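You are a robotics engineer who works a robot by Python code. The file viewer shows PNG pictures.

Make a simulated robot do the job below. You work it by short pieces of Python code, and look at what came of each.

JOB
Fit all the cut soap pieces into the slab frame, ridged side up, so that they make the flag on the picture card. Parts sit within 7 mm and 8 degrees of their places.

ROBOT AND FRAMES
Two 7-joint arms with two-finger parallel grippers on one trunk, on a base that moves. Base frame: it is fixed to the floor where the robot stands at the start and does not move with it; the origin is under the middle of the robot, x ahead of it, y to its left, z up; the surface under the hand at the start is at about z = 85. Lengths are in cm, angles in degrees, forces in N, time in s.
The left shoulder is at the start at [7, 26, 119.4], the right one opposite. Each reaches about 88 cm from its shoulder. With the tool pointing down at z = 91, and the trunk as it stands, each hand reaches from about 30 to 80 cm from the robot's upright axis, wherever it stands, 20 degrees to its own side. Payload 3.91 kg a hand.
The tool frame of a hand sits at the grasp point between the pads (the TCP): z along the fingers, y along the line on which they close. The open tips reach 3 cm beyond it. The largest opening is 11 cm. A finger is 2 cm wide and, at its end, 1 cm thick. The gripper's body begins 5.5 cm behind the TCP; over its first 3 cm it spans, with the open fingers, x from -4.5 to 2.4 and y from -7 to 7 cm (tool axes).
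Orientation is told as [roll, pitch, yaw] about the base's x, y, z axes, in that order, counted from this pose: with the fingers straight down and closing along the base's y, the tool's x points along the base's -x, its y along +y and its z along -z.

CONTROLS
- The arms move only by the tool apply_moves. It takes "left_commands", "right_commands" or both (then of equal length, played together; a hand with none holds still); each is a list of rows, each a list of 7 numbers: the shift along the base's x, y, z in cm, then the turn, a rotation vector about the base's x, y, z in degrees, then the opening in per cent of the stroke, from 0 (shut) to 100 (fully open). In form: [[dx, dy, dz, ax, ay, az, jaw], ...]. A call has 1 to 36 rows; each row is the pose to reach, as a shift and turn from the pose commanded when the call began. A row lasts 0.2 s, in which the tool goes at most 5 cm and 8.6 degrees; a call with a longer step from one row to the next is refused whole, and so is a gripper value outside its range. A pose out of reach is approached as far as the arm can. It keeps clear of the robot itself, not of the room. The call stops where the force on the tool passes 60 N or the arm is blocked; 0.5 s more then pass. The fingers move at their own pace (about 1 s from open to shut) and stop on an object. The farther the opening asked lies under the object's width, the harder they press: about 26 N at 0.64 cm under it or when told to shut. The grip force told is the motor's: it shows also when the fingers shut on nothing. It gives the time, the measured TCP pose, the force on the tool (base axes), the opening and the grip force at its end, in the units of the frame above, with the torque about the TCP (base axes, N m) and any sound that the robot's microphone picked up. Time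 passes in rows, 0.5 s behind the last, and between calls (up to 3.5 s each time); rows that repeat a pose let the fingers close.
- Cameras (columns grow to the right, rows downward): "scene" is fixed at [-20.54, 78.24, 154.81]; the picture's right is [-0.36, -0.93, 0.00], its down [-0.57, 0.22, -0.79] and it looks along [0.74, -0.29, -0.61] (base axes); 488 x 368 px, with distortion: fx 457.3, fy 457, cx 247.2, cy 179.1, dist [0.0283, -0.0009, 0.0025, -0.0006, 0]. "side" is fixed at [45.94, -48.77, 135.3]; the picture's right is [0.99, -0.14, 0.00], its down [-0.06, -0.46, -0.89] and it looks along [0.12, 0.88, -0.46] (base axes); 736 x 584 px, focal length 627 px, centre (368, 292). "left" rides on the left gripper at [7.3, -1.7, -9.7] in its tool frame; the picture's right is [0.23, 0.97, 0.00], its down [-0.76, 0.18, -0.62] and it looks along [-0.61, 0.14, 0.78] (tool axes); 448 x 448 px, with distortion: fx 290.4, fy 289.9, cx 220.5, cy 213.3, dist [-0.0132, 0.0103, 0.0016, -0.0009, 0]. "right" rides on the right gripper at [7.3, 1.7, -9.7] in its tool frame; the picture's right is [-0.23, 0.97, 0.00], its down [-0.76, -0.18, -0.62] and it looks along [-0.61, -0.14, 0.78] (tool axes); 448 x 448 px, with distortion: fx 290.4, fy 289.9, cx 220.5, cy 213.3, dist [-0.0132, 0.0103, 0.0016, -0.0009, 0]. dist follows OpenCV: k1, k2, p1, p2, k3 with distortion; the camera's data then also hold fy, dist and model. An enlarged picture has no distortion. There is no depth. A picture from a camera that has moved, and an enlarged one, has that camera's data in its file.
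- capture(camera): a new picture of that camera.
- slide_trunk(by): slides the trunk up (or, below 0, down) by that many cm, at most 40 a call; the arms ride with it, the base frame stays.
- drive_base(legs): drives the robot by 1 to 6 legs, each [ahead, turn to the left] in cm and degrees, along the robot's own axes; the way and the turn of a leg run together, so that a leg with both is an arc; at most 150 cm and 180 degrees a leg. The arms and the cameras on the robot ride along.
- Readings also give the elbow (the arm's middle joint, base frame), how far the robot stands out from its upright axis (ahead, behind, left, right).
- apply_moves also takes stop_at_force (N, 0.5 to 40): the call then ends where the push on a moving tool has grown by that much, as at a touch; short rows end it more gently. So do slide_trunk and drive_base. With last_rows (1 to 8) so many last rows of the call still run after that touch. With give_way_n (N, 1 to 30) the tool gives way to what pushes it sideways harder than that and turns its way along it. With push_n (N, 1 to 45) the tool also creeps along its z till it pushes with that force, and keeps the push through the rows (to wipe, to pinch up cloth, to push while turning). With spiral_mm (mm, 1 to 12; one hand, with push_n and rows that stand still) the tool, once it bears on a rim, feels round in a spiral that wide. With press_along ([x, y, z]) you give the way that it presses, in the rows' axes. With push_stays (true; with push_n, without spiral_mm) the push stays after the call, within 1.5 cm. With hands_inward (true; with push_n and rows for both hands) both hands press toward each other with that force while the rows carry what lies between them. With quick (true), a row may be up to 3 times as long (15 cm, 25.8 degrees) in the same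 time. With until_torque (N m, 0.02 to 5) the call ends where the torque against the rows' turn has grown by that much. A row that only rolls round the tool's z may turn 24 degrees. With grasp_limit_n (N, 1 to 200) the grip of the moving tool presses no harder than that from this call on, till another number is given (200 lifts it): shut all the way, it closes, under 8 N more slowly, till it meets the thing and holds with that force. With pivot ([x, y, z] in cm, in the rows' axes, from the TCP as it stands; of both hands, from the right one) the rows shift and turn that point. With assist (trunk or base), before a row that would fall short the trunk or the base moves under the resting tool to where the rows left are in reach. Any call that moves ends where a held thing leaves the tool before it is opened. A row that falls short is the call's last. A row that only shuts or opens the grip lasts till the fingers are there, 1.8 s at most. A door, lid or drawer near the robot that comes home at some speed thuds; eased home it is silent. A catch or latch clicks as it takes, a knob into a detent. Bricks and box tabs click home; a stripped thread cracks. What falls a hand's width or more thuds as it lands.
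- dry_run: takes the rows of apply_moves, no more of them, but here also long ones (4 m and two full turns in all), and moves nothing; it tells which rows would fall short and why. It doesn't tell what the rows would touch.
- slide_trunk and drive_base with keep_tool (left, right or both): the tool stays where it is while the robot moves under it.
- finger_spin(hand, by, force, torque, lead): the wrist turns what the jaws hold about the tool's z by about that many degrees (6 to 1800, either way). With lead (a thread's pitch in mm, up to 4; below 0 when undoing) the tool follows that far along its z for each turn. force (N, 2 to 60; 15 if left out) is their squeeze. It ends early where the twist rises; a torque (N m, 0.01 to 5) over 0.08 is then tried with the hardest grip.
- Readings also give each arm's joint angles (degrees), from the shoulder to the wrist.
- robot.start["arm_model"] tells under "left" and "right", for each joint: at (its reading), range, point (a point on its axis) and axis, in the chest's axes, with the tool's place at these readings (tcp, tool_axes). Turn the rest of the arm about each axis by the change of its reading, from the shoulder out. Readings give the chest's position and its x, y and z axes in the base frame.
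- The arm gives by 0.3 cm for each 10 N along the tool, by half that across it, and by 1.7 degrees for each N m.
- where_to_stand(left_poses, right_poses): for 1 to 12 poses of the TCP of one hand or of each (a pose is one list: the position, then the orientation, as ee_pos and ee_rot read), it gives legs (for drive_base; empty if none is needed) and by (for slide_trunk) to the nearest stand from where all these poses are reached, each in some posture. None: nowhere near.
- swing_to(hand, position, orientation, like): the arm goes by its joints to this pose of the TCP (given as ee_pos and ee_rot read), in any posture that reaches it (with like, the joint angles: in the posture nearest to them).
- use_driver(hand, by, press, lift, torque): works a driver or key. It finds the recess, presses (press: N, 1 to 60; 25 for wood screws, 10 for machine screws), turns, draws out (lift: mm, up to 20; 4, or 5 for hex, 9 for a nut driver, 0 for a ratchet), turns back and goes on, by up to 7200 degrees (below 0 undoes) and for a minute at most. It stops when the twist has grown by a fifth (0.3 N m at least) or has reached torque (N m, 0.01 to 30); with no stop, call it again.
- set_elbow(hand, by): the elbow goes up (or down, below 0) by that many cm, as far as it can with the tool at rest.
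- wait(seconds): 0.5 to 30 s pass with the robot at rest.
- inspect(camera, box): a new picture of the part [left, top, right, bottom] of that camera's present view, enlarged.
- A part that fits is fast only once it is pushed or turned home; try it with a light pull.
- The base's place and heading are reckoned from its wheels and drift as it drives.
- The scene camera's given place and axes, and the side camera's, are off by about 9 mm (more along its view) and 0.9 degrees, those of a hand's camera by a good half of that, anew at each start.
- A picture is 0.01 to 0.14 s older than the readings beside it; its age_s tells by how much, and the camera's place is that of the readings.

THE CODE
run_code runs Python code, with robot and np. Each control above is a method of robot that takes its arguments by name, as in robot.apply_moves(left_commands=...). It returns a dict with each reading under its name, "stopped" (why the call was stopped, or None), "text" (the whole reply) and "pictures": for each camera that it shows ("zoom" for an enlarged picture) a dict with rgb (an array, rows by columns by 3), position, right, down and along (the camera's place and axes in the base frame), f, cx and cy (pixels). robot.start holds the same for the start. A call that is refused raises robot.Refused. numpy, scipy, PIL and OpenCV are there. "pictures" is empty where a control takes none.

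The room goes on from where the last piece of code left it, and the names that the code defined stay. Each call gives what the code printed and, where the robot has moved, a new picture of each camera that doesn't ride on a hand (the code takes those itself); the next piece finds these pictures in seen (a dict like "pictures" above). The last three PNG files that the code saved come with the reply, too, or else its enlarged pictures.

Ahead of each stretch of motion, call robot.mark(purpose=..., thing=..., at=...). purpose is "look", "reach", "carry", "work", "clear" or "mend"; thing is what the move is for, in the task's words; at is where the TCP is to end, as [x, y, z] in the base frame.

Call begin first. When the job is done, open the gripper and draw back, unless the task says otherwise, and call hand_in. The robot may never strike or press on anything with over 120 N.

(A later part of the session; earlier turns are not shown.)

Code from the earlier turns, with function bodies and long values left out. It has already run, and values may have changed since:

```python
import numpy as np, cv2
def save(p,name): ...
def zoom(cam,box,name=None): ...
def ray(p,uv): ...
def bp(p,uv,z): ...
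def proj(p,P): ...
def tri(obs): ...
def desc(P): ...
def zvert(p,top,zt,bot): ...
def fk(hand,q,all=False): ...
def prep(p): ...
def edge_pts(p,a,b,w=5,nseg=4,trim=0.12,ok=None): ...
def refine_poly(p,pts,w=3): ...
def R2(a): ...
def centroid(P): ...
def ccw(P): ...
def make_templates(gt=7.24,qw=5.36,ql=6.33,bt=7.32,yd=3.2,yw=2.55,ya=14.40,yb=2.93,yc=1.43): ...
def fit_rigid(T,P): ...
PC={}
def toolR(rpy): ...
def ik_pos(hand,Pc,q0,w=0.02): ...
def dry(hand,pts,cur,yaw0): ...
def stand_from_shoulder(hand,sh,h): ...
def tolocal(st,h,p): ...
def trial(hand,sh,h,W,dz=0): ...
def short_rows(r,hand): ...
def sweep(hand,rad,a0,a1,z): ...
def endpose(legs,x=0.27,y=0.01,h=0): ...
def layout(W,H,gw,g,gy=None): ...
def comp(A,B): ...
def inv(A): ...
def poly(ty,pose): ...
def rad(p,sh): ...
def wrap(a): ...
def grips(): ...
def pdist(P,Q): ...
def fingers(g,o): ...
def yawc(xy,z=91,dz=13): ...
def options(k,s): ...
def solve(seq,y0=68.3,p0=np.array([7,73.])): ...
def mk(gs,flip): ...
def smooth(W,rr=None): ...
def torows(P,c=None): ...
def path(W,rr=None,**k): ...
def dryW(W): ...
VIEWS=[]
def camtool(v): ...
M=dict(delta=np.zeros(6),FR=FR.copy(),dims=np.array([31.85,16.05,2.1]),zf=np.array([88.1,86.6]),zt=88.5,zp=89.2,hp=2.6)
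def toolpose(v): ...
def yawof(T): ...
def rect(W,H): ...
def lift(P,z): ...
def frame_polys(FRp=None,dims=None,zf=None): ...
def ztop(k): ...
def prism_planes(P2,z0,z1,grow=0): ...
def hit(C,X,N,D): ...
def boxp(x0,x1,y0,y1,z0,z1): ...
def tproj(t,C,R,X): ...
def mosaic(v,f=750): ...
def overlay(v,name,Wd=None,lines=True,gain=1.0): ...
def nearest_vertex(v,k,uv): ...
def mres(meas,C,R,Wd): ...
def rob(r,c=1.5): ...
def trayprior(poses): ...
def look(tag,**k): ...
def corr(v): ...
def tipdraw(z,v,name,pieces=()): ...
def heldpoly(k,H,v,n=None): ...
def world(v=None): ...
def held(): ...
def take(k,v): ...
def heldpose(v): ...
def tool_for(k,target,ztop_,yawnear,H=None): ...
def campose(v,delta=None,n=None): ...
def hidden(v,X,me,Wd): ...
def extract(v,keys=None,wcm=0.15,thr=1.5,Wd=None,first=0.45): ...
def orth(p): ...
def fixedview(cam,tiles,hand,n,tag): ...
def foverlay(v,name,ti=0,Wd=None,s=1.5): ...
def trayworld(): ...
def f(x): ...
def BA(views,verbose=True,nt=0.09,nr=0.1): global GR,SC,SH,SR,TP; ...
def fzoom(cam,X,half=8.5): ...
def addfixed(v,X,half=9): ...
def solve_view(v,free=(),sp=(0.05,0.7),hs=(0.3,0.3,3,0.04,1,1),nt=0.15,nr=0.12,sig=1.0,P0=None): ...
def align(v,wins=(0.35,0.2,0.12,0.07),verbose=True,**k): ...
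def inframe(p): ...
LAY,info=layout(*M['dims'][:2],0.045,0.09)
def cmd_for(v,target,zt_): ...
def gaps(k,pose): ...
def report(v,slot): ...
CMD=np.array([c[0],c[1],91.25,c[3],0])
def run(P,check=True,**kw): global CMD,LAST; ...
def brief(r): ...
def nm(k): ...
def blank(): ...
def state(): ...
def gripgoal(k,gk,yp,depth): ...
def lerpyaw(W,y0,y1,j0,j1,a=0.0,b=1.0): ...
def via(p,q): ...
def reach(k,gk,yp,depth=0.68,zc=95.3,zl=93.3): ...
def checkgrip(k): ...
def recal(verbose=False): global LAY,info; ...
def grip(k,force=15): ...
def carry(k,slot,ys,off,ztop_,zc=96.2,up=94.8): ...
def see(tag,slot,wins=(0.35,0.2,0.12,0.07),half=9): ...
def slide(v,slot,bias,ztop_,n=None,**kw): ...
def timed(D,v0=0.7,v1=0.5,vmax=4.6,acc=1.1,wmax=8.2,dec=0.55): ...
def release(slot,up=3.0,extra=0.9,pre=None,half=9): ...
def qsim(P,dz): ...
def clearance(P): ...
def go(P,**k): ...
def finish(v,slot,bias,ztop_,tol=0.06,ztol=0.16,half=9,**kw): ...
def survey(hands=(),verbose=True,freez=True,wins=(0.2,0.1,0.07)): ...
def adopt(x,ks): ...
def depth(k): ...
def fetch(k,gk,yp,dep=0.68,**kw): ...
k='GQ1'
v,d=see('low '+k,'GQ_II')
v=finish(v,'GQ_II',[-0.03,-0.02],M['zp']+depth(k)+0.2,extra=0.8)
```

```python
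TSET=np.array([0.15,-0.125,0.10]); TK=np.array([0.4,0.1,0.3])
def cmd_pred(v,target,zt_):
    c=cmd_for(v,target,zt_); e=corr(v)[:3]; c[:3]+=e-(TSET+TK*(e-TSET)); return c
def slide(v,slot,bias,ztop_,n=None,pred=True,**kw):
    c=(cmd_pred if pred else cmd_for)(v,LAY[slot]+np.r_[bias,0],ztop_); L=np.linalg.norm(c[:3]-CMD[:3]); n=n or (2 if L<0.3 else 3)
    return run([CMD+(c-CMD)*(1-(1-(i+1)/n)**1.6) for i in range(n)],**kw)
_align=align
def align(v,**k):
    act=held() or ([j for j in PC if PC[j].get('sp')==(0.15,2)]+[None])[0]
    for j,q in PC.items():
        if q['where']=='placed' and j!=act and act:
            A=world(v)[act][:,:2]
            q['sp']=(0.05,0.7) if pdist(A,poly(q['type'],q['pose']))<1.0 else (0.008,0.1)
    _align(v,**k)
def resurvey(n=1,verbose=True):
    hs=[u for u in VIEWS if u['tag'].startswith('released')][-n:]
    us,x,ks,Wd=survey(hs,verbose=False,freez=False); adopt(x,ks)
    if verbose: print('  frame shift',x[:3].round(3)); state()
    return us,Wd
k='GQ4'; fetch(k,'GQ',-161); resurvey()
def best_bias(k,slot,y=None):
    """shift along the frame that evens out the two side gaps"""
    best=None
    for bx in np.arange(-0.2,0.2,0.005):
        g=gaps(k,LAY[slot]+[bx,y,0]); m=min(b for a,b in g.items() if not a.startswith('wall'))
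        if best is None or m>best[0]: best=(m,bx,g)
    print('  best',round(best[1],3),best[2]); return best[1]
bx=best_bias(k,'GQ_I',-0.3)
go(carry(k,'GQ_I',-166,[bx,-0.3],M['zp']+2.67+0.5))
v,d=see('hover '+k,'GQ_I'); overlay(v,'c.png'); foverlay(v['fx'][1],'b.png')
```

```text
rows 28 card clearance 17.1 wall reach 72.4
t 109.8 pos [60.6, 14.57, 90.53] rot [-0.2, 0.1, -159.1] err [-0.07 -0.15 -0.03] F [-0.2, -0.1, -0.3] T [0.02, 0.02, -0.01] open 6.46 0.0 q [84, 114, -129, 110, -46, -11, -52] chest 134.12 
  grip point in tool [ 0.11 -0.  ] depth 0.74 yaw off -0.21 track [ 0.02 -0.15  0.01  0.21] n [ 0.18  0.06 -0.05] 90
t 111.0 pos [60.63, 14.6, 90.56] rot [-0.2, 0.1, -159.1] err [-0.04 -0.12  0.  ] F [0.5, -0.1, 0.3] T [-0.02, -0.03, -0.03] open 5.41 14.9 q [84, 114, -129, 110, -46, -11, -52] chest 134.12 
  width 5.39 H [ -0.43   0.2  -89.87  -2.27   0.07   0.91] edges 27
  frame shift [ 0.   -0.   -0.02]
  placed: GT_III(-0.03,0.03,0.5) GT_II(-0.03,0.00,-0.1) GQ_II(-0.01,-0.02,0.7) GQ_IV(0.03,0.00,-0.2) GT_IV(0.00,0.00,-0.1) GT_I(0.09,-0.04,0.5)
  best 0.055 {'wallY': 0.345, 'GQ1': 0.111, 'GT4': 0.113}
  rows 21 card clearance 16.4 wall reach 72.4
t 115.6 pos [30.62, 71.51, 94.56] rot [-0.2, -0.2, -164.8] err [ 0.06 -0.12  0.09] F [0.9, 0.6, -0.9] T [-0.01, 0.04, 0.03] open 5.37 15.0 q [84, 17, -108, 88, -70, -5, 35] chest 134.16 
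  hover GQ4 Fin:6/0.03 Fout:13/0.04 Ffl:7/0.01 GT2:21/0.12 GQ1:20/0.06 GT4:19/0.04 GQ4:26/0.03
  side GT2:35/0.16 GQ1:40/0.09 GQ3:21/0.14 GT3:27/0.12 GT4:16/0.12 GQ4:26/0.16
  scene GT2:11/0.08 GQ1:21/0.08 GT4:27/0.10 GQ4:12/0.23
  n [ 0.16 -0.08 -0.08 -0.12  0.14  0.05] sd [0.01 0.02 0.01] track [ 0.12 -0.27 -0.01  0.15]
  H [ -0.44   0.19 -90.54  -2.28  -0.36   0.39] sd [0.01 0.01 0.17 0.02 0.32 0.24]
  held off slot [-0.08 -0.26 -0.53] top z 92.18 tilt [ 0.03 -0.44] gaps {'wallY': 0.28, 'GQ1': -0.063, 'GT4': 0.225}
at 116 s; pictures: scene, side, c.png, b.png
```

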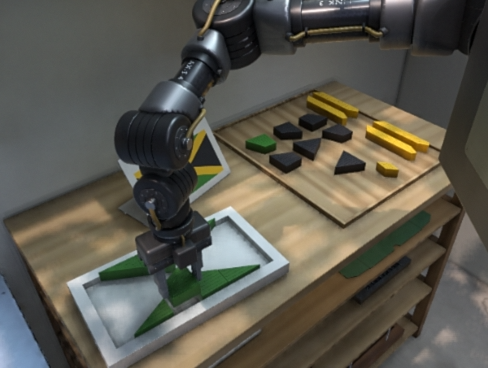

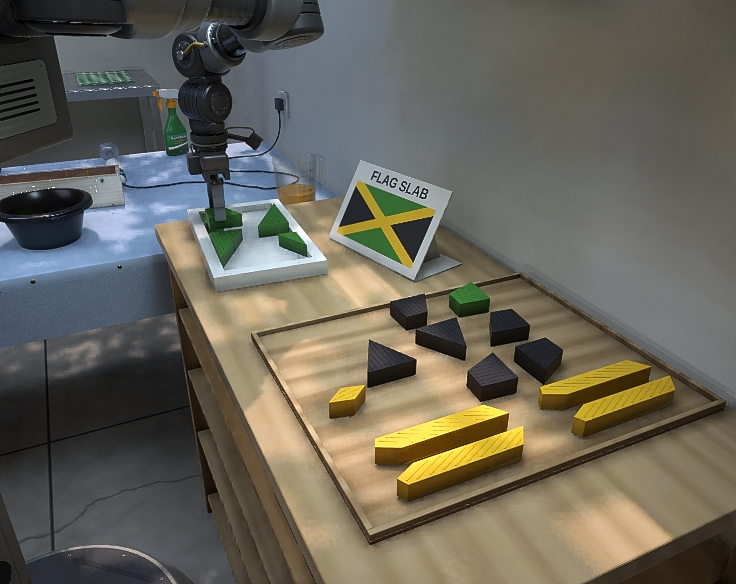

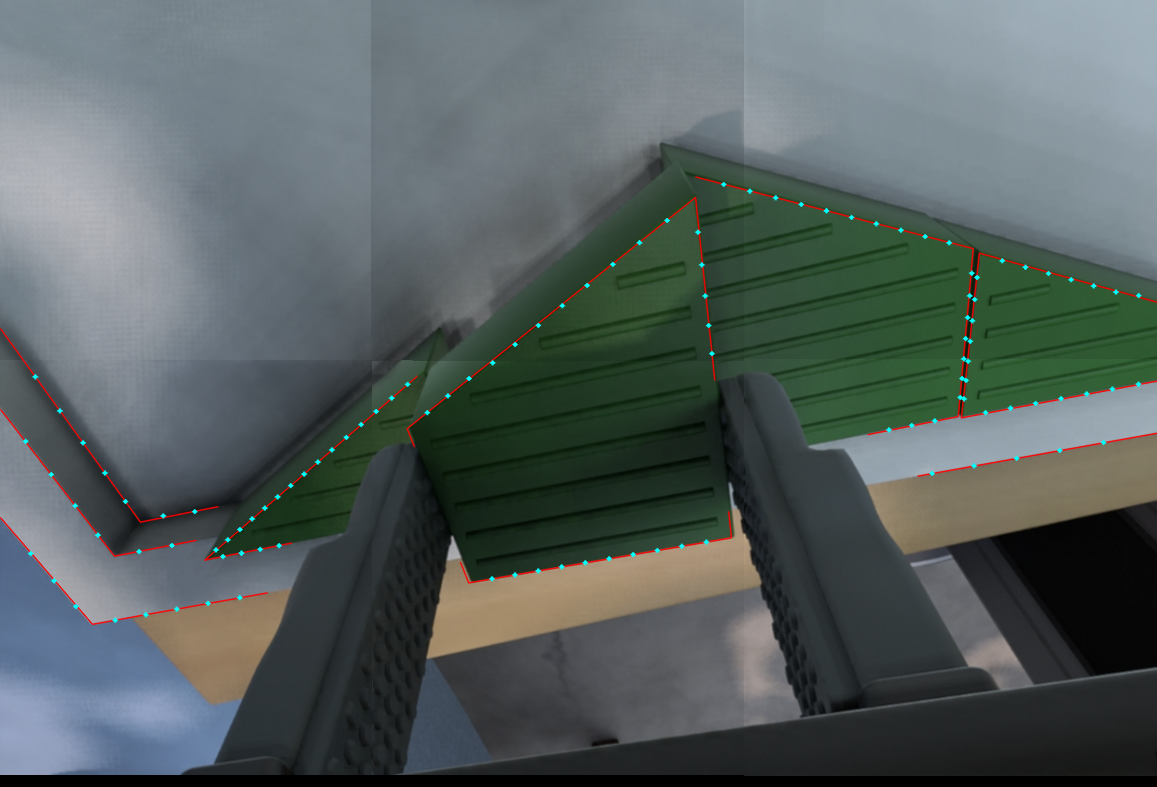

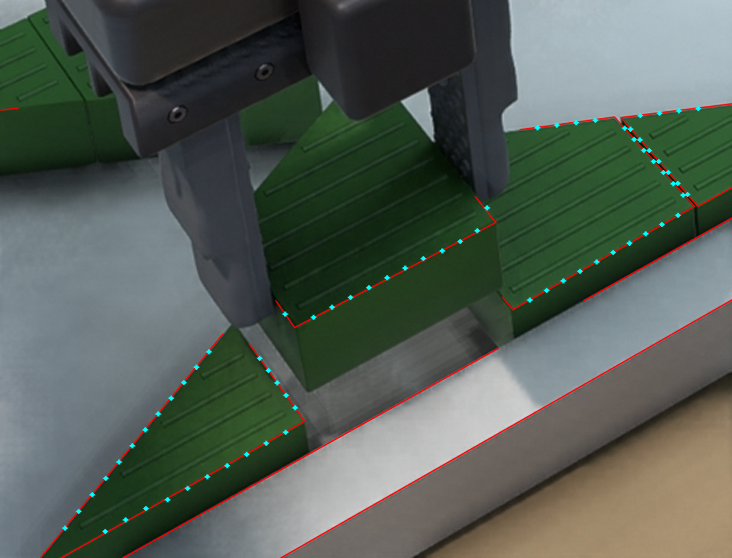

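```python
def insert(v,slot,b0,b1,ztop_,dth=0,zentry=None,force=4):
    """lower the held piece: at offset b0 while it enters, at b1 in the end"""
    z0=heldpose(v)[1]; ze=zentry or M['zp']+2.67
    def at(b,z): return cmd_pred(v,LAY[slot]+np.r_[b,dth],z)
    b0=np.array(b0,float); b1=np.array(b1,float); P=[]; z=z0-0.1
    while z>ze+0.12: P.append(at(b0,z)); z-=max(0.15,min(0.4,(z-ze)/2))
    while z>ze-0.35: P.append(at(b0,z)); z-=0.16
    while z>ztop_+0.35: P.append(at(b0,z)); z-=0.33
    P+=[at(b0*0.6+b1*0.4,ztop_+0.17),at(b0*0.15+b1*0.85,ztop_+0.05),at(b1,ztop_)]
    return run(P,stop_at_force=force)
r=insert(v,'GQ_I',[bx,-0.17],[bx,-0.03],M['zp']+depth(k)+0.2)
v,d=see('in '+k,'GQ_I',wins=(0.25,0.12,0.07)); overlay(v,'c.png'); foverlay(v['fx'][1],'b.png')
```

```text
t 118.3 pos [30.33, 71.48, 92.34] rot [0.1, -0.1, -164.1] err [ 0.04 -0.09  0.1 ] F [-0.1, -0.3, -0.9] T [0.0, -0.02, 0.0] open 5.37 14.6 q [82, 16, -109, 86, -68, -6, 32] chest 134.23 
  in GQ4 Fin:4/0.03 Fout:16/0.02 Ffl:5/0.03 GT2:14/0.11 GQ1:22/0.05 GT4:17/0.03 GQ4:26/0.03
  side GT2:35/0.14 GQ1:34/0.11 GQ3:23/0.25 GT3:28/0.10 GT4:16/0.08 GQ4:26/0.09
  scene GT2:11/0.07 GQ1:18/0.06 GT4:22/0.10 GQ4:12/0.22
  n [ 0.08 -0.01 -0.11 -0.03  0.12  0.05] sd [0.01 0.02 0.01] track [ 0.11 -0.1  -0.02  0.15]
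  H [ -0.45   0.22 -90.54  -2.28  -0.34   0.16] sd [0.01 0.01 0.17 0.02 0.3  0.24]
  held off slot [ 0.06 -0.02  0.  ] top z 89.94 tilt [ 0.18 -0.31] gaps {'wallY': 0.062, 'GQ1': 0.111, 'GT4': 0.115}
at 118 s; pictures: scene, side, c.png, b.png
```

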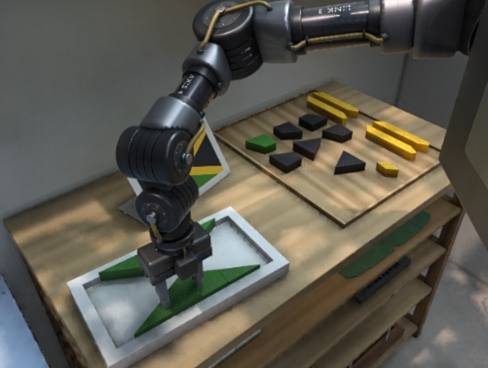

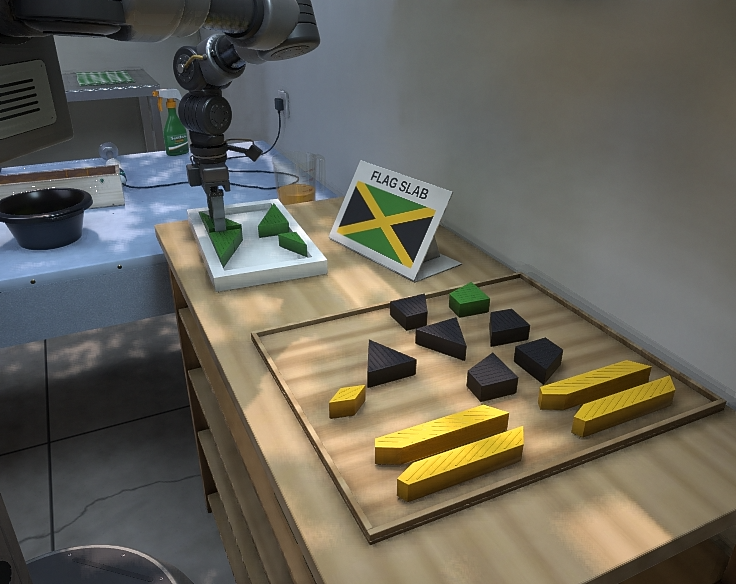

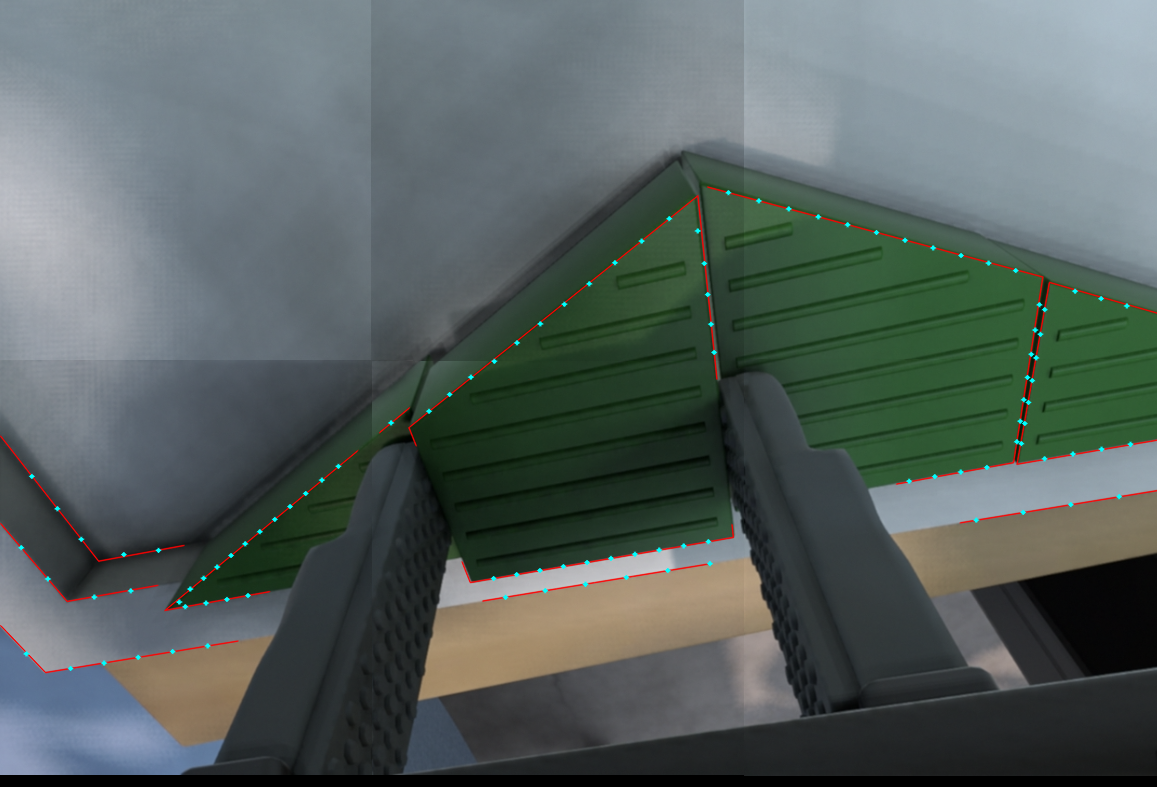

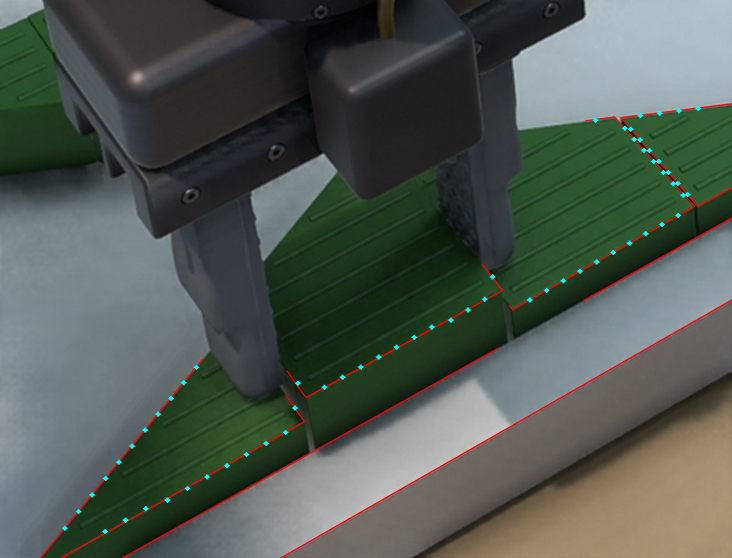

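```python
v=release('GQ_I',extra=0.7); overlay(v,'a.png')
k='GQ2'; fetch(k,'GQ',-258); resurvey(); bx=best_bias(k,'GQ_III',0.2)
go(carry(k,'GQ_III',-166,[bx,0.2],M['zp']+2.67+0.5))
v,d=see('hover '+k,'GQ_III'); overlay(v,'c.png')
```

```text
t 119.9 pos [30.37, 71.45, 95.18] rot [-0.2, -0.2, -164.3] err [ 0.08 -0.12 -0.06] F [0.0, -0.3, -0.9] T [0.03, -0.03, 0.01] open 6.06 0.1 q [85, 17, -107, 89, -71, -5, 35] chest 134.23 
  released GQ4 Fin:6/0.02 Fout:20/0.03 Ffl:8/0.03 GT2:22/0.13 GQ1:32/0.07 GT4:26/0.05 GQ4:40/0.10
  side GT1:1/0.15 GT2:35/0.13 GQ1:40/0.09 GQ3:25/0.25 GT3:32/0.12 GT4:29/0.12 GQ4:40/0.04
  scene GT2:11/0.05 GQ1:35/0.12 GT4:31/0.09 GQ4:37/0.12
  n [ 0.01 -0.06 -0.03 -0.16  0.1   0.15] sd [0.01 0.01 0.01] track [ 0.12 -0.16  0.02  0.2 ]
  moved GQ4 [-0.02  0.03  0.3 ]
  placed: GT_III(-0.03,0.03,0.5) GT_II(-0.03,0.01,0.0) GQ_II(-0.03,0.00,0.7) GQ_IV(0.03,-0.00,-0.2) GT_IV(-0.00,0.00,-0.2) GT_I(0.10,-0.04,0.3) GQ_I(0.09,-0.01,0.3)
  rows 19 card clearance 7.5 wall reach 89.0
t 124.2 pos [73.34, 38.89, 90.58] rot [0.1, 0.1, 103.2] err [ 0.15 -0.04  0.02] F [-1.0, 0.8, 0.6] T [-0.04, 0.02, -0.03] open 6.46 0.0 q [76, 76, -111, 77, -56, 4, 58] chest 134.1 
  grip point in tool [-0.06  0.  ] depth 0.85 yaw off 0.23 track [ 0.14 -0.15 -0.1  -0.23] n [-0.02 -0.08 -0.01] 66
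t 125.2 pos [73.36, 38.87, 90.55] rot [0.2, 0.1, 103.2] err [ 0.17 -0.06 -0.01] F [-0.4, -0.6, 1.2] T [-0.02, -0.02, 0.0] open 5.39 14.6 q [76, 76, -111, 77, -56, 4, 58] chest 134.11 
  width 5.39 H [ 0.5  -0.27 90.55 -2.16 -0.35  0.23] edges 28
  frame shift [ 0.01  0.   -0.02]
  placed: GT_III(-0.03,0.03,0.5) GT_II(-0.04,0.01,0.1) GQ_II(-0.02,-0.00,0.6) GQ_IV(0.03,0.00,-0.3) GT_IV(0.00,0.00,-0.1) GT_I(0.10,-0.04,0.4) GQ_I(0.09,-0.02,0.3)
  best 0.0 {'wallY': 0.245, 'GT1': 0.112, 'GQ3': 0.11}
  rows 19 card clearance 6.5 wall reach 89.0
t 129.5 pos [42.98, 69.12, 94.39] rot [-0.1, 0.0, -165.5] err [ 0.09 -0.15  0.03] F [0.0, 0.5, -1.2] T [-0.01, 0.01, 0.0] open 5.39 14.3 q [84, 30, -109, 86, -68, -3, 19] chest 134.29 
  hover GQ2 Fin:17/0.05 Fout:22/0.11 Ffl:18/0.28 GT1:24/0.03 GQ1:10/0.07 GQ2:28/0.08 GQ3:18/0.05 GT3:24/0.07 GQ4:10/0.22
  side GT1:35/0.14 GT2:22/0.16 GQ1:24/0.09 GQ2:19/0.30 GQ3:1/0.17 GT4:3/0.09 GQ4:20/0.03
  scene GT1:21/0.04 GT2:3/0.03 GQ1:15/0.04 GQ2:25/0.23 GQ3:36/0.18 GT3:9/0.03 GQ4:2/0.09
  n [ 0.13  0.02 -0.03  0.01  0.08  0.02] sd [0.01 0.01 0.01] track [ 0.14 -0.13  0.04 -0.26]
  H [ 0.49 -0.28 90.34 -2.12 -0.32  0.27] sd [0.01 0.01 0.18 0.01 0.31 0.21]
  moved GT1 [-0.02  0.03 -0.09]
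  held off slot [-0.01  0.17 -0.47] top z 92.27 tilt [-0.1  -0.36] gaps {'wallY': 0.198, 'GT1': 0.048, 'GQ3': 0.118}
at 130 s; pictures: scene, side, a.png, c.png
```

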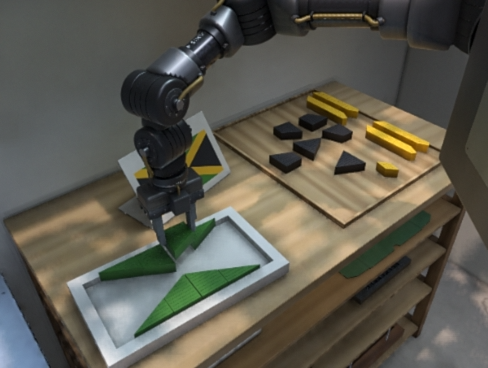

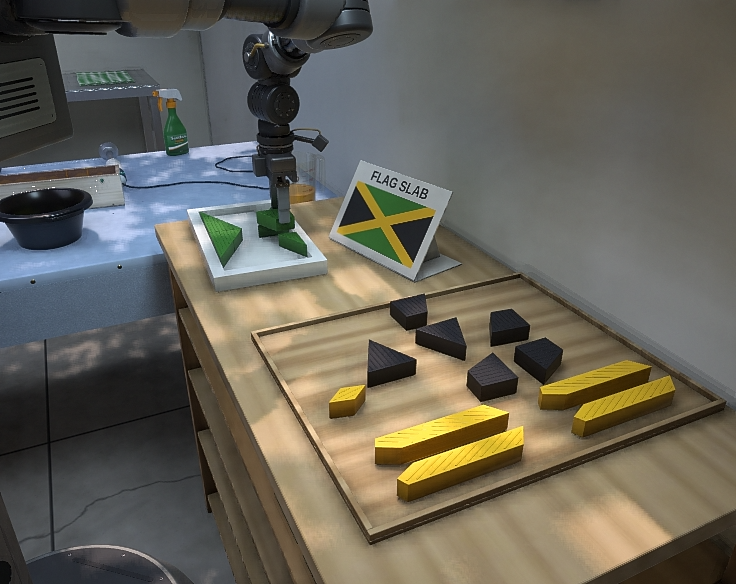

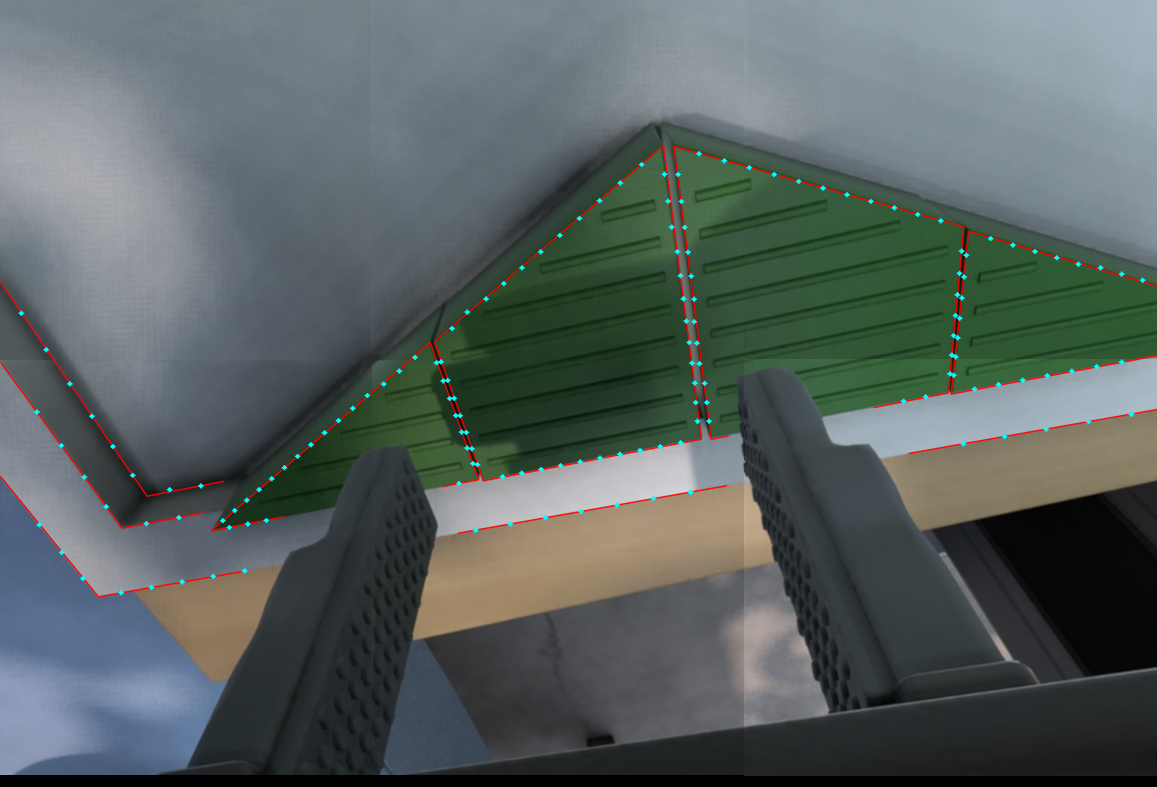

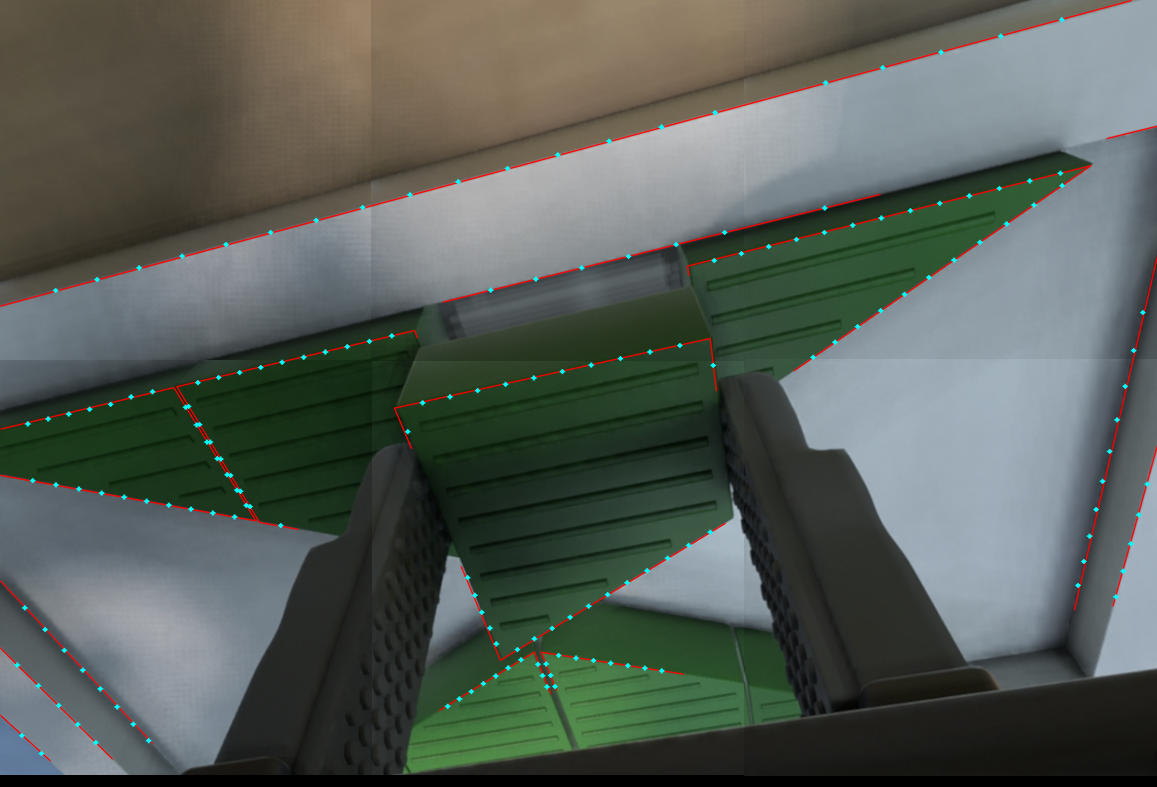

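```python
bx=best_bias(k,'GQ_III',0.15)
r=insert(v,'GQ_III',[bx,0.17],[bx,0.02],M['zp']+depth(k)+0.22); assert not r['stopped']
v,d=see('in '+k,'GQ_III',wins=(0.25,0.12,0.07)); assert np.abs(d[:2]).max()<0.13
v=release('GQ_III',extra=0.7); overlay(v,'a.png')
k='BQ3'; fetch(k,'BQ',-257,0.65); resurvey()
go(carry(k,'BQ_I',-166,[-0.5,0],M['zp']+0.4))
v,d=see('low '+k,'BQ_I'); overlay(v,'c.png',gain=1.3); foverlay(v['fx'][1],'b.png')
```

```text
best 0.015 {'wallY': 0.195, 'GT1': 0.091, 'GQ3': 0.096}
t 132.4 pos [43.01, 69.09, 92.2] rot [0.1, 0.0, -165.1] err [-0.02 -0.24 -0.04] F [0.1, 0.0, -0.8] T [-0.03, 0.0, 0.02] open 5.39 14.2 q [82, 30, -110, 83, -66, -4, 17] chest 134.29 
  in GQ2 Fin:11/0.07 Fout:18/0.07 Ffl:6/0.08 GT1:22/0.02 GQ2:28/0.06 GQ3:18/0.07 GT3:19/0.04
  side GT1:29/0.18 GT2:22/0.14 GQ1:24/0.10 GQ2:17/0.12 GQ3:6/0.02 GT3:9/0.07 GT4:3/0.09 GQ4:20/0.03
  scene GT1:19/0.05 GT2:3/0.01 GQ1:15/0.05 GQ2:25/0.20 GQ3:31/0.14 GT3:9/0.03 GQ4:2/0.07
  n [ 0.09 -0.07 -0.11 -0.06  0.15  0.02] sd [0.01 0.02 0.01] track [ 0.1  -0.15 -0.09 -0.21]
  H [ 0.49 -0.27 90.34 -2.14 -0.44  0.39] sd [0.01 0.01 0.17 0.02 0.32 0.21]
  moved GT1 [ 0.   -0.03 -0.11]
  held off slot [-0.01  0.09  0.05] top z 90.02 tilt [-0.04 -0.4 ] gaps {'wallY': 0.132, 'GT1': 0.101, 'GQ3': 0.126}
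t 134.0 pos [43.15, 69.34, 95.15] rot [0.0, 0.0, -165.1] err [ 0.12  0.01 -0.09] F [0.6, 0.2, 0.0] T [-0.01, -0.03, 0.01] open 6.09 0.1 q [85, 31, -108, 86, -69, -3, 19] chest 134.29 
  released GQ2 Fin:19/0.07 Fout:26/0.11 Ffl:21/0.22 GT1:30/0.10 GQ1:14/0.06 GQ2:40/0.19 GQ3:31/0.13 GT3:26/0.08 GQ4:14/0.20
  side GT1:35/0.07 GT2:22/0.11 GQ1:24/0.08 GQ2:40/0.06 GQ3:28/0.13 GT3:15/0.09 GT4:3/0.09 GQ4:20/0.02
  scene GT1:30/0.08 GT2:4/0.02 GQ1:17/0.05 GQ2:37/0.09 GQ3:38/0.10 GT3:9/0.04 GQ4:4/0.01
  n [ 0.19 -0.07 -0.   -0.09  0.03  0.03] sd [0.01 0.01 0.01] track [ 0.12 -0.04 -0.16 -0.27]
  moved GT1 [ 0.02 -0.04  0.07]
  moved GQ2 [ 0.01 -0.03 -0.61]
  placed: GT_III(-0.08,0.04,0.4) GT_II(-0.03,0.02,0.1) GQ_II(-0.02,-0.00,0.6) GQ_III(-0.04,0.09,-0.6) GQ_IV(0.05,0.01,-0.2) GT_IV(0.00,0.01,-0.1) GT_I(0.10,-0.04,0.4) GQ_I(0.10,-0.01,0.4)
  rows 19 card clearance 8.3 wall reach 79.8
t 138.2 pos [70.79, 17.21, 90.51] rot [-0.3, 0.0, 104.5] err [ 0.1  -0.11 -0.08] F [-1.0, -0.9, 0.3] T [0.0, 0.03, -0.01] open 6.45 0.1 q [77, 102, -122, 90, -46, 3, 42] chest 133.72 
  grip point in tool [-0.05 -0.02] depth 0.78 yaw off 0.11 track [ 0.11 -0.16 -0.06 -0.11] n [-0.05  0.05 -0.08] 81
t 139.5 pos [70.84, 17.17, 90.57] rot [-0.3, 0.0, 104.5] err [ 0.15 -0.15 -0.02] F [-0.5, -0.1, 0.3] T [-0.01, -0.02, -0.01] open 5.37 15.6 q [77, 102, -121, 90, -46, 3, 42] chest 133.72 
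  width 5.39 H [  0.4   -0.26 -90.19  -2.26   0.18   1.02] edges 28
  frame shift [ 0.01  0.   -0.02]
  placed: GT_III(-0.08,0.03,0.4) GT_II(-0.03,0.00,0.0) GQ_II(-0.02,-0.01,0.5) GQ_III(-0.04,0.07,-0.6) GQ_IV(0.05,0.01,-0.2) GT_IV(0.01,0.00,-0.1) GT_I(0.09,-0.04,0.5) GQ_I(0.09,-0.01,0.6)
  rows 25 card clearance 11.4 wall reach 79.8
t 145.0 pos [31.14, 81.86, 91.82] rot [-0.1, 0.1, -164.6] err [ 0.   -0.32  0.13] F [-0.5, -0.3, 0.0] T [0.0, -0.04, 0.01] open 5.36 14.4 q [81, 0, -114, 46, -66, 9, 13] chest 134.27 
  low BQ3 Fin:7/0.09 Fout:8/0.05 Ffl:5/0.62 BQ3:28/0.02 GT4:17/0.06 GQ4:14/0.08
  side GT1:5/0.01 GT2:27/0.08 GQ1:40/0.08 GQ2:23/0.02 GQ3:32/0.08 BQ3:24/0.22 GT3:34/0.09 GT4:35/0.04 GQ4:40/0.09
  scene BQ3:16/0.40 GT4:29/0.07 GQ4:3/0.05
  n [ 0.02 -0.07 -0.05 -0.11  0.13 -0.03] sd [0.02 0.01 0.01] track [ 0.15 -0.15 -0.04 -0.19]
  H [  0.42  -0.27 -90.1   -2.3    0.16   0.67] sd [0.01 0.01 0.17 0.02 0.32 0.25]
  held off slot [-0.55 -0.   -0.11] top z 89.36 tilt [-0.55  0.02] gaps {}
at 145 s; pictures: scene, side, a.png, c.png, b.png
```

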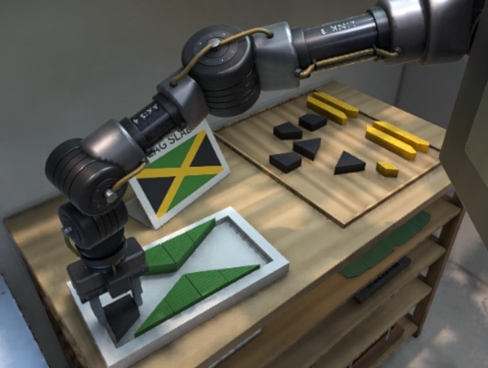

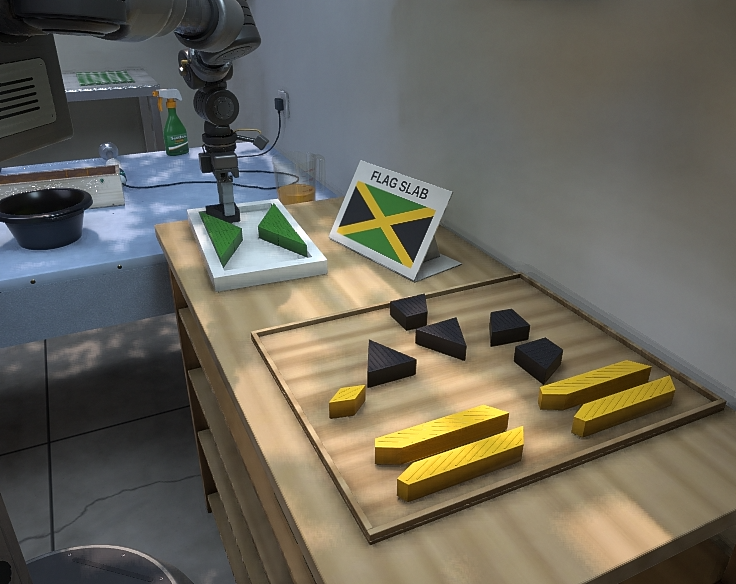

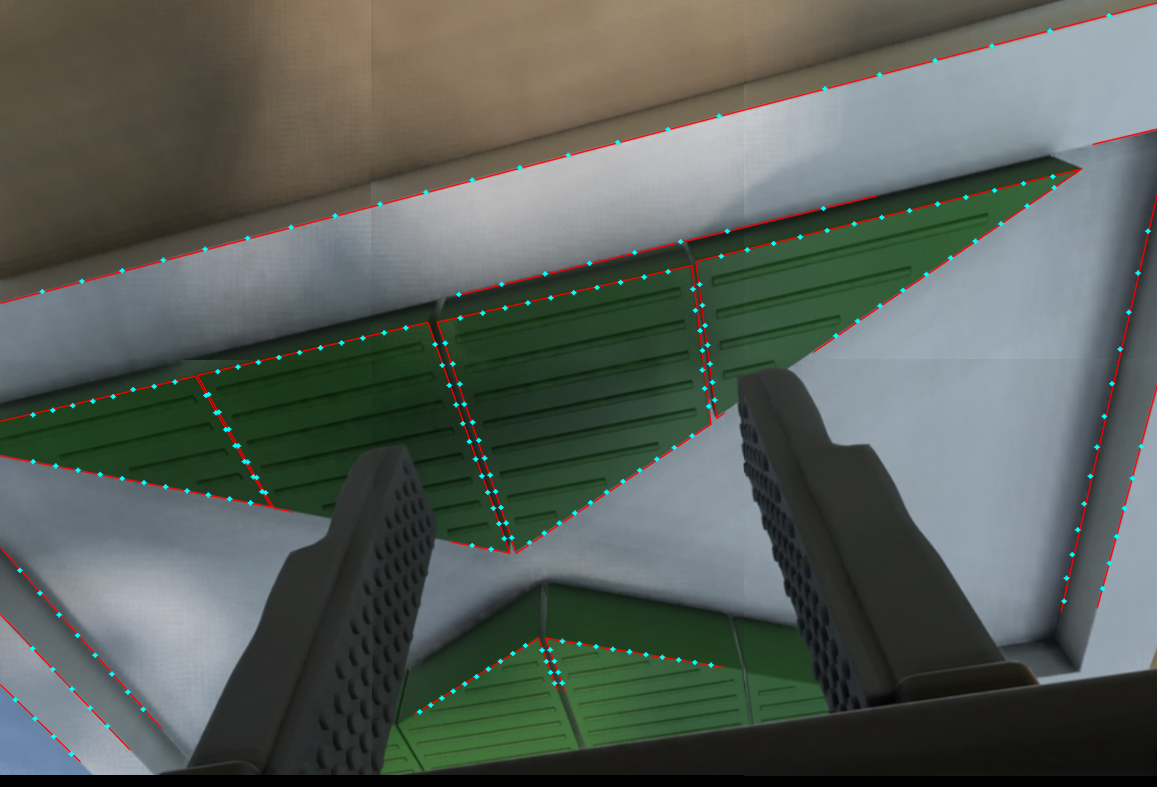

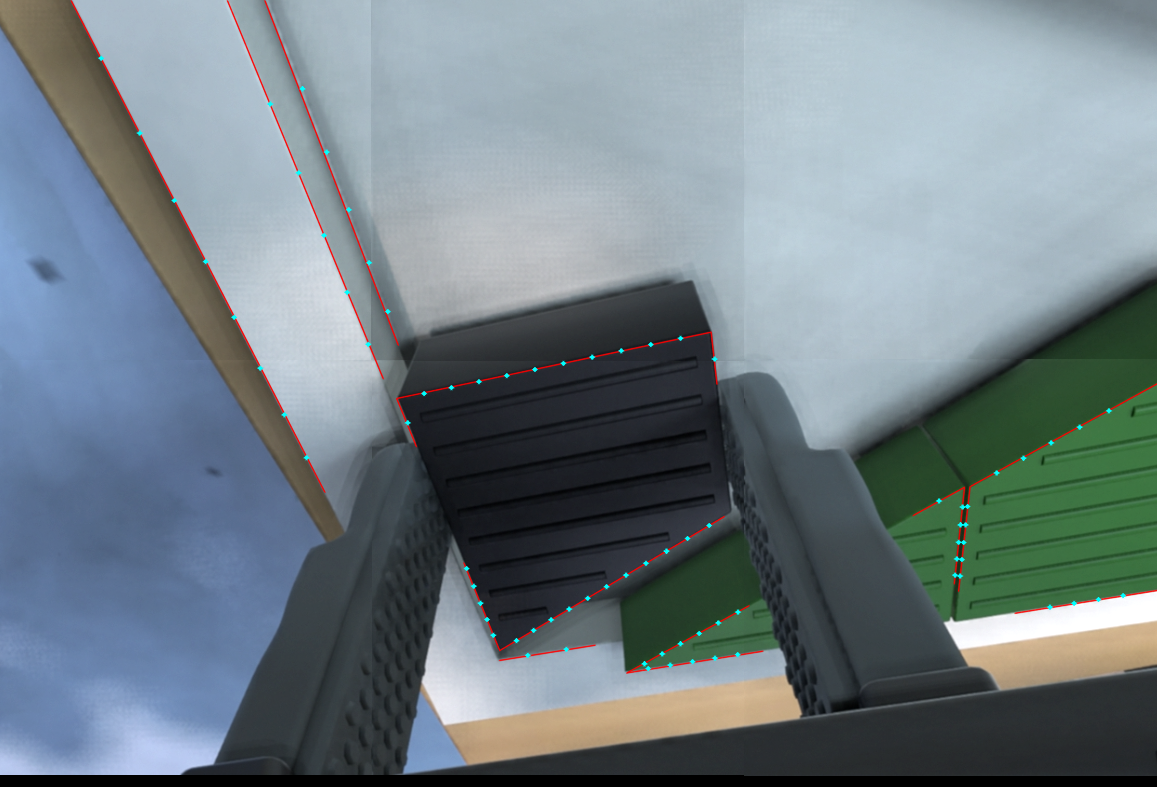

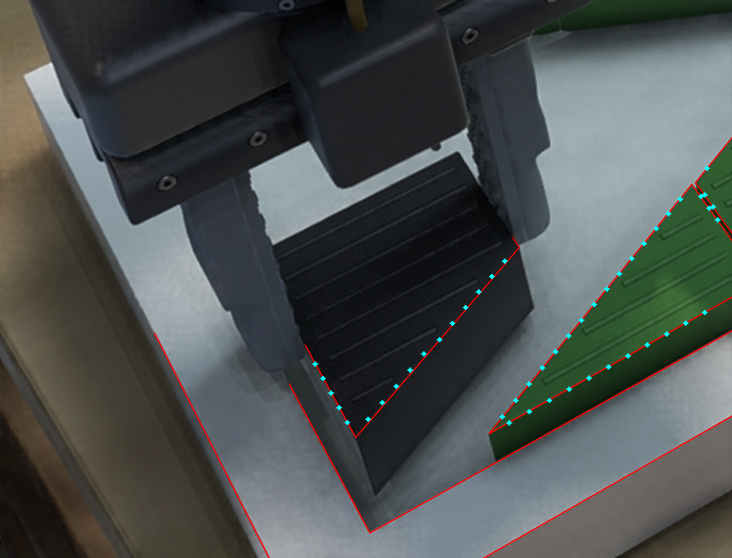

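```python
TSET=np.array([0.13,-0.13,0.0]); TRK=np.array([0.12,-0.13,-0.02])
v=finish(v,'BQ_I',[-0.01,-0.04],M['zp']+0.1); overlay(v,'a.png',gain=1.3)
k='BQ4'; fetch(k,'BQ',-251,0.68); resurvey()
go(carry(k,'BQ_III',-166,[0.5,0.04],M['zp']+0.35))
v,d=see('low '+k,'BQ_III'); assert abs(d[0]-0.5)<0.35 and abs(d[1])<0.35
v=finish(v,'BQ_III',[0.01,0.045],M['zp']+0.1); overlay(v,'c.png',gain=1.3)
```

```text
t 146.1 pos [31.08, 82.6, 91.56] rot [-0.1, 0.1, -164.6] err [ 0.04 -0.09  0.05] F [-0.4, 0.8, -0.4] T [0.03, -0.02, 0.05] open 5.36 14.8 q [80, -2, -115, 43, -66, 11, 12] chest 134.27 
  slid BQ3 Fin:6/0.08 Fout:8/0.06 Ffl:4/0.65 BQ3:28/0.02 GT4:17/0.07 GQ4:14/0.07
  side GT1:5/0.02 GT2:27/0.09 GQ1:40/0.07 GQ2:23/0.02 GQ3:32/0.07 BQ3:26/0.15 GT3:35/0.09 GT4:35/0.06 GQ4:40/0.09
  scene BQ3:16/0.27 GT4:29/0.06 GQ4:3/0.05
  n [ 0.06  0.03 -0.07 -0.07  0.13 -0.07] sd [0.02 0.01 0.01] track [ 0.16 -0.16  0.01 -0.28]
  H [  0.41  -0.26 -90.07  -2.28   0.03   0.84] sd [0.01 0.01 0.16 0.02 0.31 0.24]
  held off slot [-0.05 -0.07 -0.06] top z 89.24 tilt [-0.66 -0.12] gaps {'wallX': 0.092}
t 147.9 pos [31.11, 82.49, 94.47] rot [-0.2, 0.1, -164.8] err [ 0.07 -0.2  -0.04] F [0.1, 0.1, -0.8] T [0.03, 0.0, 0.0] open 6.27 0.0 q [84, 0, -112, 47, -69, 10, 13] chest 134.26 
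  released BQ3 Fin:6/0.05 Fout:22/0.06 Ffl:5/0.70 BQ3:40/0.09 GT4:16/0.11 GQ4:19/0.05
  side GT1:5/0.04 GT2:29/0.13 GQ1:40/0.10 GQ2:23/0.07 GQ3:32/0.16 BQ3:32/0.11 GT3:35/0.17 GT4:35/0.05 GQ4:40/0.07
  scene BQ3:39/0.13 GT4:29/0.06 GQ4:5/0.04
  n [ 0.13 -0.05 -0.23 -0.08  0.15  0.05] sd [0.02 0.01 0.02] track [ 0.23 -0.18 -0.04 -0.34]
  placed: GT_III(-0.08,0.03,0.4) GT_II(-0.03,0.00,0.0) GQ_II(-0.02,-0.02,0.5) GQ_III(-0.04,0.07,-0.6) GQ_IV(0.04,0.00,-0.2) BQ_I(-0.07,-0.05,-0.1) GT_IV(0.00,0.00,-0.1) GT_I(0.08,-0.03,0.5) GQ_I(0.09,-0.01,0.6)
  rows 23 card clearance 10.7 wall reach 89.2
t 152.9 pos [79.1, 21.99, 90.52] rot [-0.1, 0.1, 110.9] err [ 0.03 -0.12 -0.13] F [0.0, -1.2, -0.7] T [-0.02, -0.01, 0.0] open 6.38 0.0 q [66, 88, -110, 66, -48, 15, 32] chest 134.0 
  grip point in tool [-0.03  0.01] depth 0.76 yaw off -0.29 track [ 0.14 -0.16 -0.1   0.29] n [ 0.09 -0.01 -0.02] 51
t 154.3 pos [79.07, 22.01, 90.5] rot [-0.1, 0.1, 110.9] err [-0.   -0.1  -0.15] F [-0.3, -0.2, 0.4] T [0.03, 0.01, -0.01] open 5.37 14.1 q [66, 88, -110, 66, -48, 15, 32] chest 134.0 
  width 5.39 H [-0.29  0.24 89.91 -2.23  0.15 -0.05] edges 27
  frame shift [ 0.01  0.   -0.03]
  placed: GT_III(-0.07,0.03,0.3) GT_II(-0.03,0.00,0.0) GQ_II(-0.01,-0.02,0.5) GQ_III(-0.03,0.07,-0.5) GQ_IV(0.03,0.00,-0.3) BQ_I(-0.07,-0.05,-0.1) GT_IV(0.01,0.00,-0.1) GT_I(0.09,-0.04,0.5) GQ_I(0.09,-0.02,0.5)
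  rows 19 card clearance 10.6 wall reach 89.2
t 158.4 pos [42.2, 58.66, 91.66] rot [0.1, 0.0, -165.0] err [-0.02 -0.07 -0.04] F [-0.1, 0.4, -1.7] T [0.04, -0.02, 0.02] open 5.32 14.9 q [81, 42, -111, 108, -66, -14, 28] chest 133.84 
  low BQ4 Fin:6/0.32 Fout:9/0.02 Ffl:6/0.27 GT1:34/0.08 GQ1:7/0.08 GQ2:18/0.03 BQ4:26/0.06 GQ4:10/0.02
  side GT1:26/0.04 GT2:22/0.10 GQ1:24/0.15 GQ2:18/0.08 GQ3:2/0.13 BQ3:24/0.13 GT4:3/0.02 BQ4:23/0.12 GQ4:20/0.05
  scene GT1:16/0.11 GQ2:5/0.08 BQ4:13/0.37
  n [ 0.07 -0.17 -0.01 -0.11  0.03  0.14] sd [0.01 0.01 0.01] track [ 0.08 -0.1  -0.05 -0.27]
  H [-0.33  0.19 89.38 -2.16 -0.06  0.51] sd [0.01 0.01 0.21 0.01 0.34 0.22]
  held off slot [ 0.59  0.03 -0.8 ] top z 89.49 tilt [-0.44  0.05] gaps {}
t 159.2 pos [42.3, 58.18, 91.57] rot [0.1, 0.1, -163.8] err [-0.03 -0.02  0.2 ] F [-0.7, 0.1, -0.6] T [0.0, -0.07, 0.05] open 5.32 14.4 q [81, 42, -111, 108, -66, -15, 26] chest 133.84 
  slid BQ4 Fin:6/0.21 Fout:7/0.03 Ffl:3/0.26 GT1:35/0.09 GQ1:9/0.04 GQ2:15/0.03 BQ4:26/0.06 GQ4:8/0.04
  side GT1:25/0.05 GT2:22/0.10 GQ1:24/0.13 GQ2:12/0.08 BQ3:24/0.11 GT4:3/0.02 BQ4:22/0.11 GQ4:20/0.04
  scene GT1:18/0.07 GQ2:5/0.08 BQ4:11/0.28
  n [ 0.05 -0.03 -0.03 -0.15  0.02  0.01] sd [0.01 0.01 0.01] track [-0.01  0.01  0.09  0.1 ]
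  H [-0.33  0.21 89.3  -2.16 -0.02  0.33] sd [0.01 0.01 0.18 0.01 0.33 0.22]
  held off slot [0.15 0.12 0.29] top z 89.3 tilt [-0.28  0.15] gaps {'wallX': 0.182}
t 160.1 pos [42.46, 58.08, 91.36] rot [-0.1, 0.0, -164.4] err [ 0.02 -0.01  0.09] F [-1.0, 1.3, -0.3] T [0.06, 0.02, -0.05] open 5.32 14.7 q [81, 43, -111, 108, -66, -15, 26] chest 133.84 
t 161.6 pos [42.75, 58.02, 94.57] rot [-0.1, -0.1, -164.3] err [ 0.31 -0.07  0.3 ] F [0.0, -0.4, -1.0] T [0.0, 0.02, 0.03] open 6.26 0.1 q [85, 44, -111, 112, -68, -12, 29] chest 133.83 
  released BQ4 Fin:12/0.06 Fout:10/0.08 Ffl:2/0.05 GT1:35/0.08 GT2:6/0.04 GQ1:9/0.02 GQ2:24/0.03 GQ3:3/0.01 GT4:5/0.03 BQ4:40/0.05 GQ4:22/0.10
  side GT1:22/0.03 GT2:22/0.06 GQ1:24/0.09 GQ2:15/0.12 GQ3:12/0.05 BQ3:17/0.14 GT4:3/0.04 BQ4:32/0.14 GQ4:20/0.03
  scene GT1:21/0.14 GQ2:5/0.05 BQ4:35/0.09
  n [ 0.02 -0.02 -0.1  -0.14  0.06  0.11] sd [0.01 0.01 0.01] track [ 0.28 -0.04  0.15 -0.09]
  moved BQ4 [ 0.11  0.01 -0.17]
  placed: GT_III(-0.06,0.02,0.2) GT_II(-0.03,0.01,-0.0) GQ_II(-0.01,-0.00,0.6) GQ_III(-0.03,0.07,-0.6) GQ_IV(0.03,0.00,-0.3) BQ_I(-0.07,-0.05,-0.1) GT_IV(0.01,0.00,-0.1) GT_I(0.09,-0.04,0.5) BQ_III(-0.01,-0.06,-0.2) GQ_I(0.09,-0.02,0.5)
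at 162 s; pictures: scene, side, a.png, c.png
```

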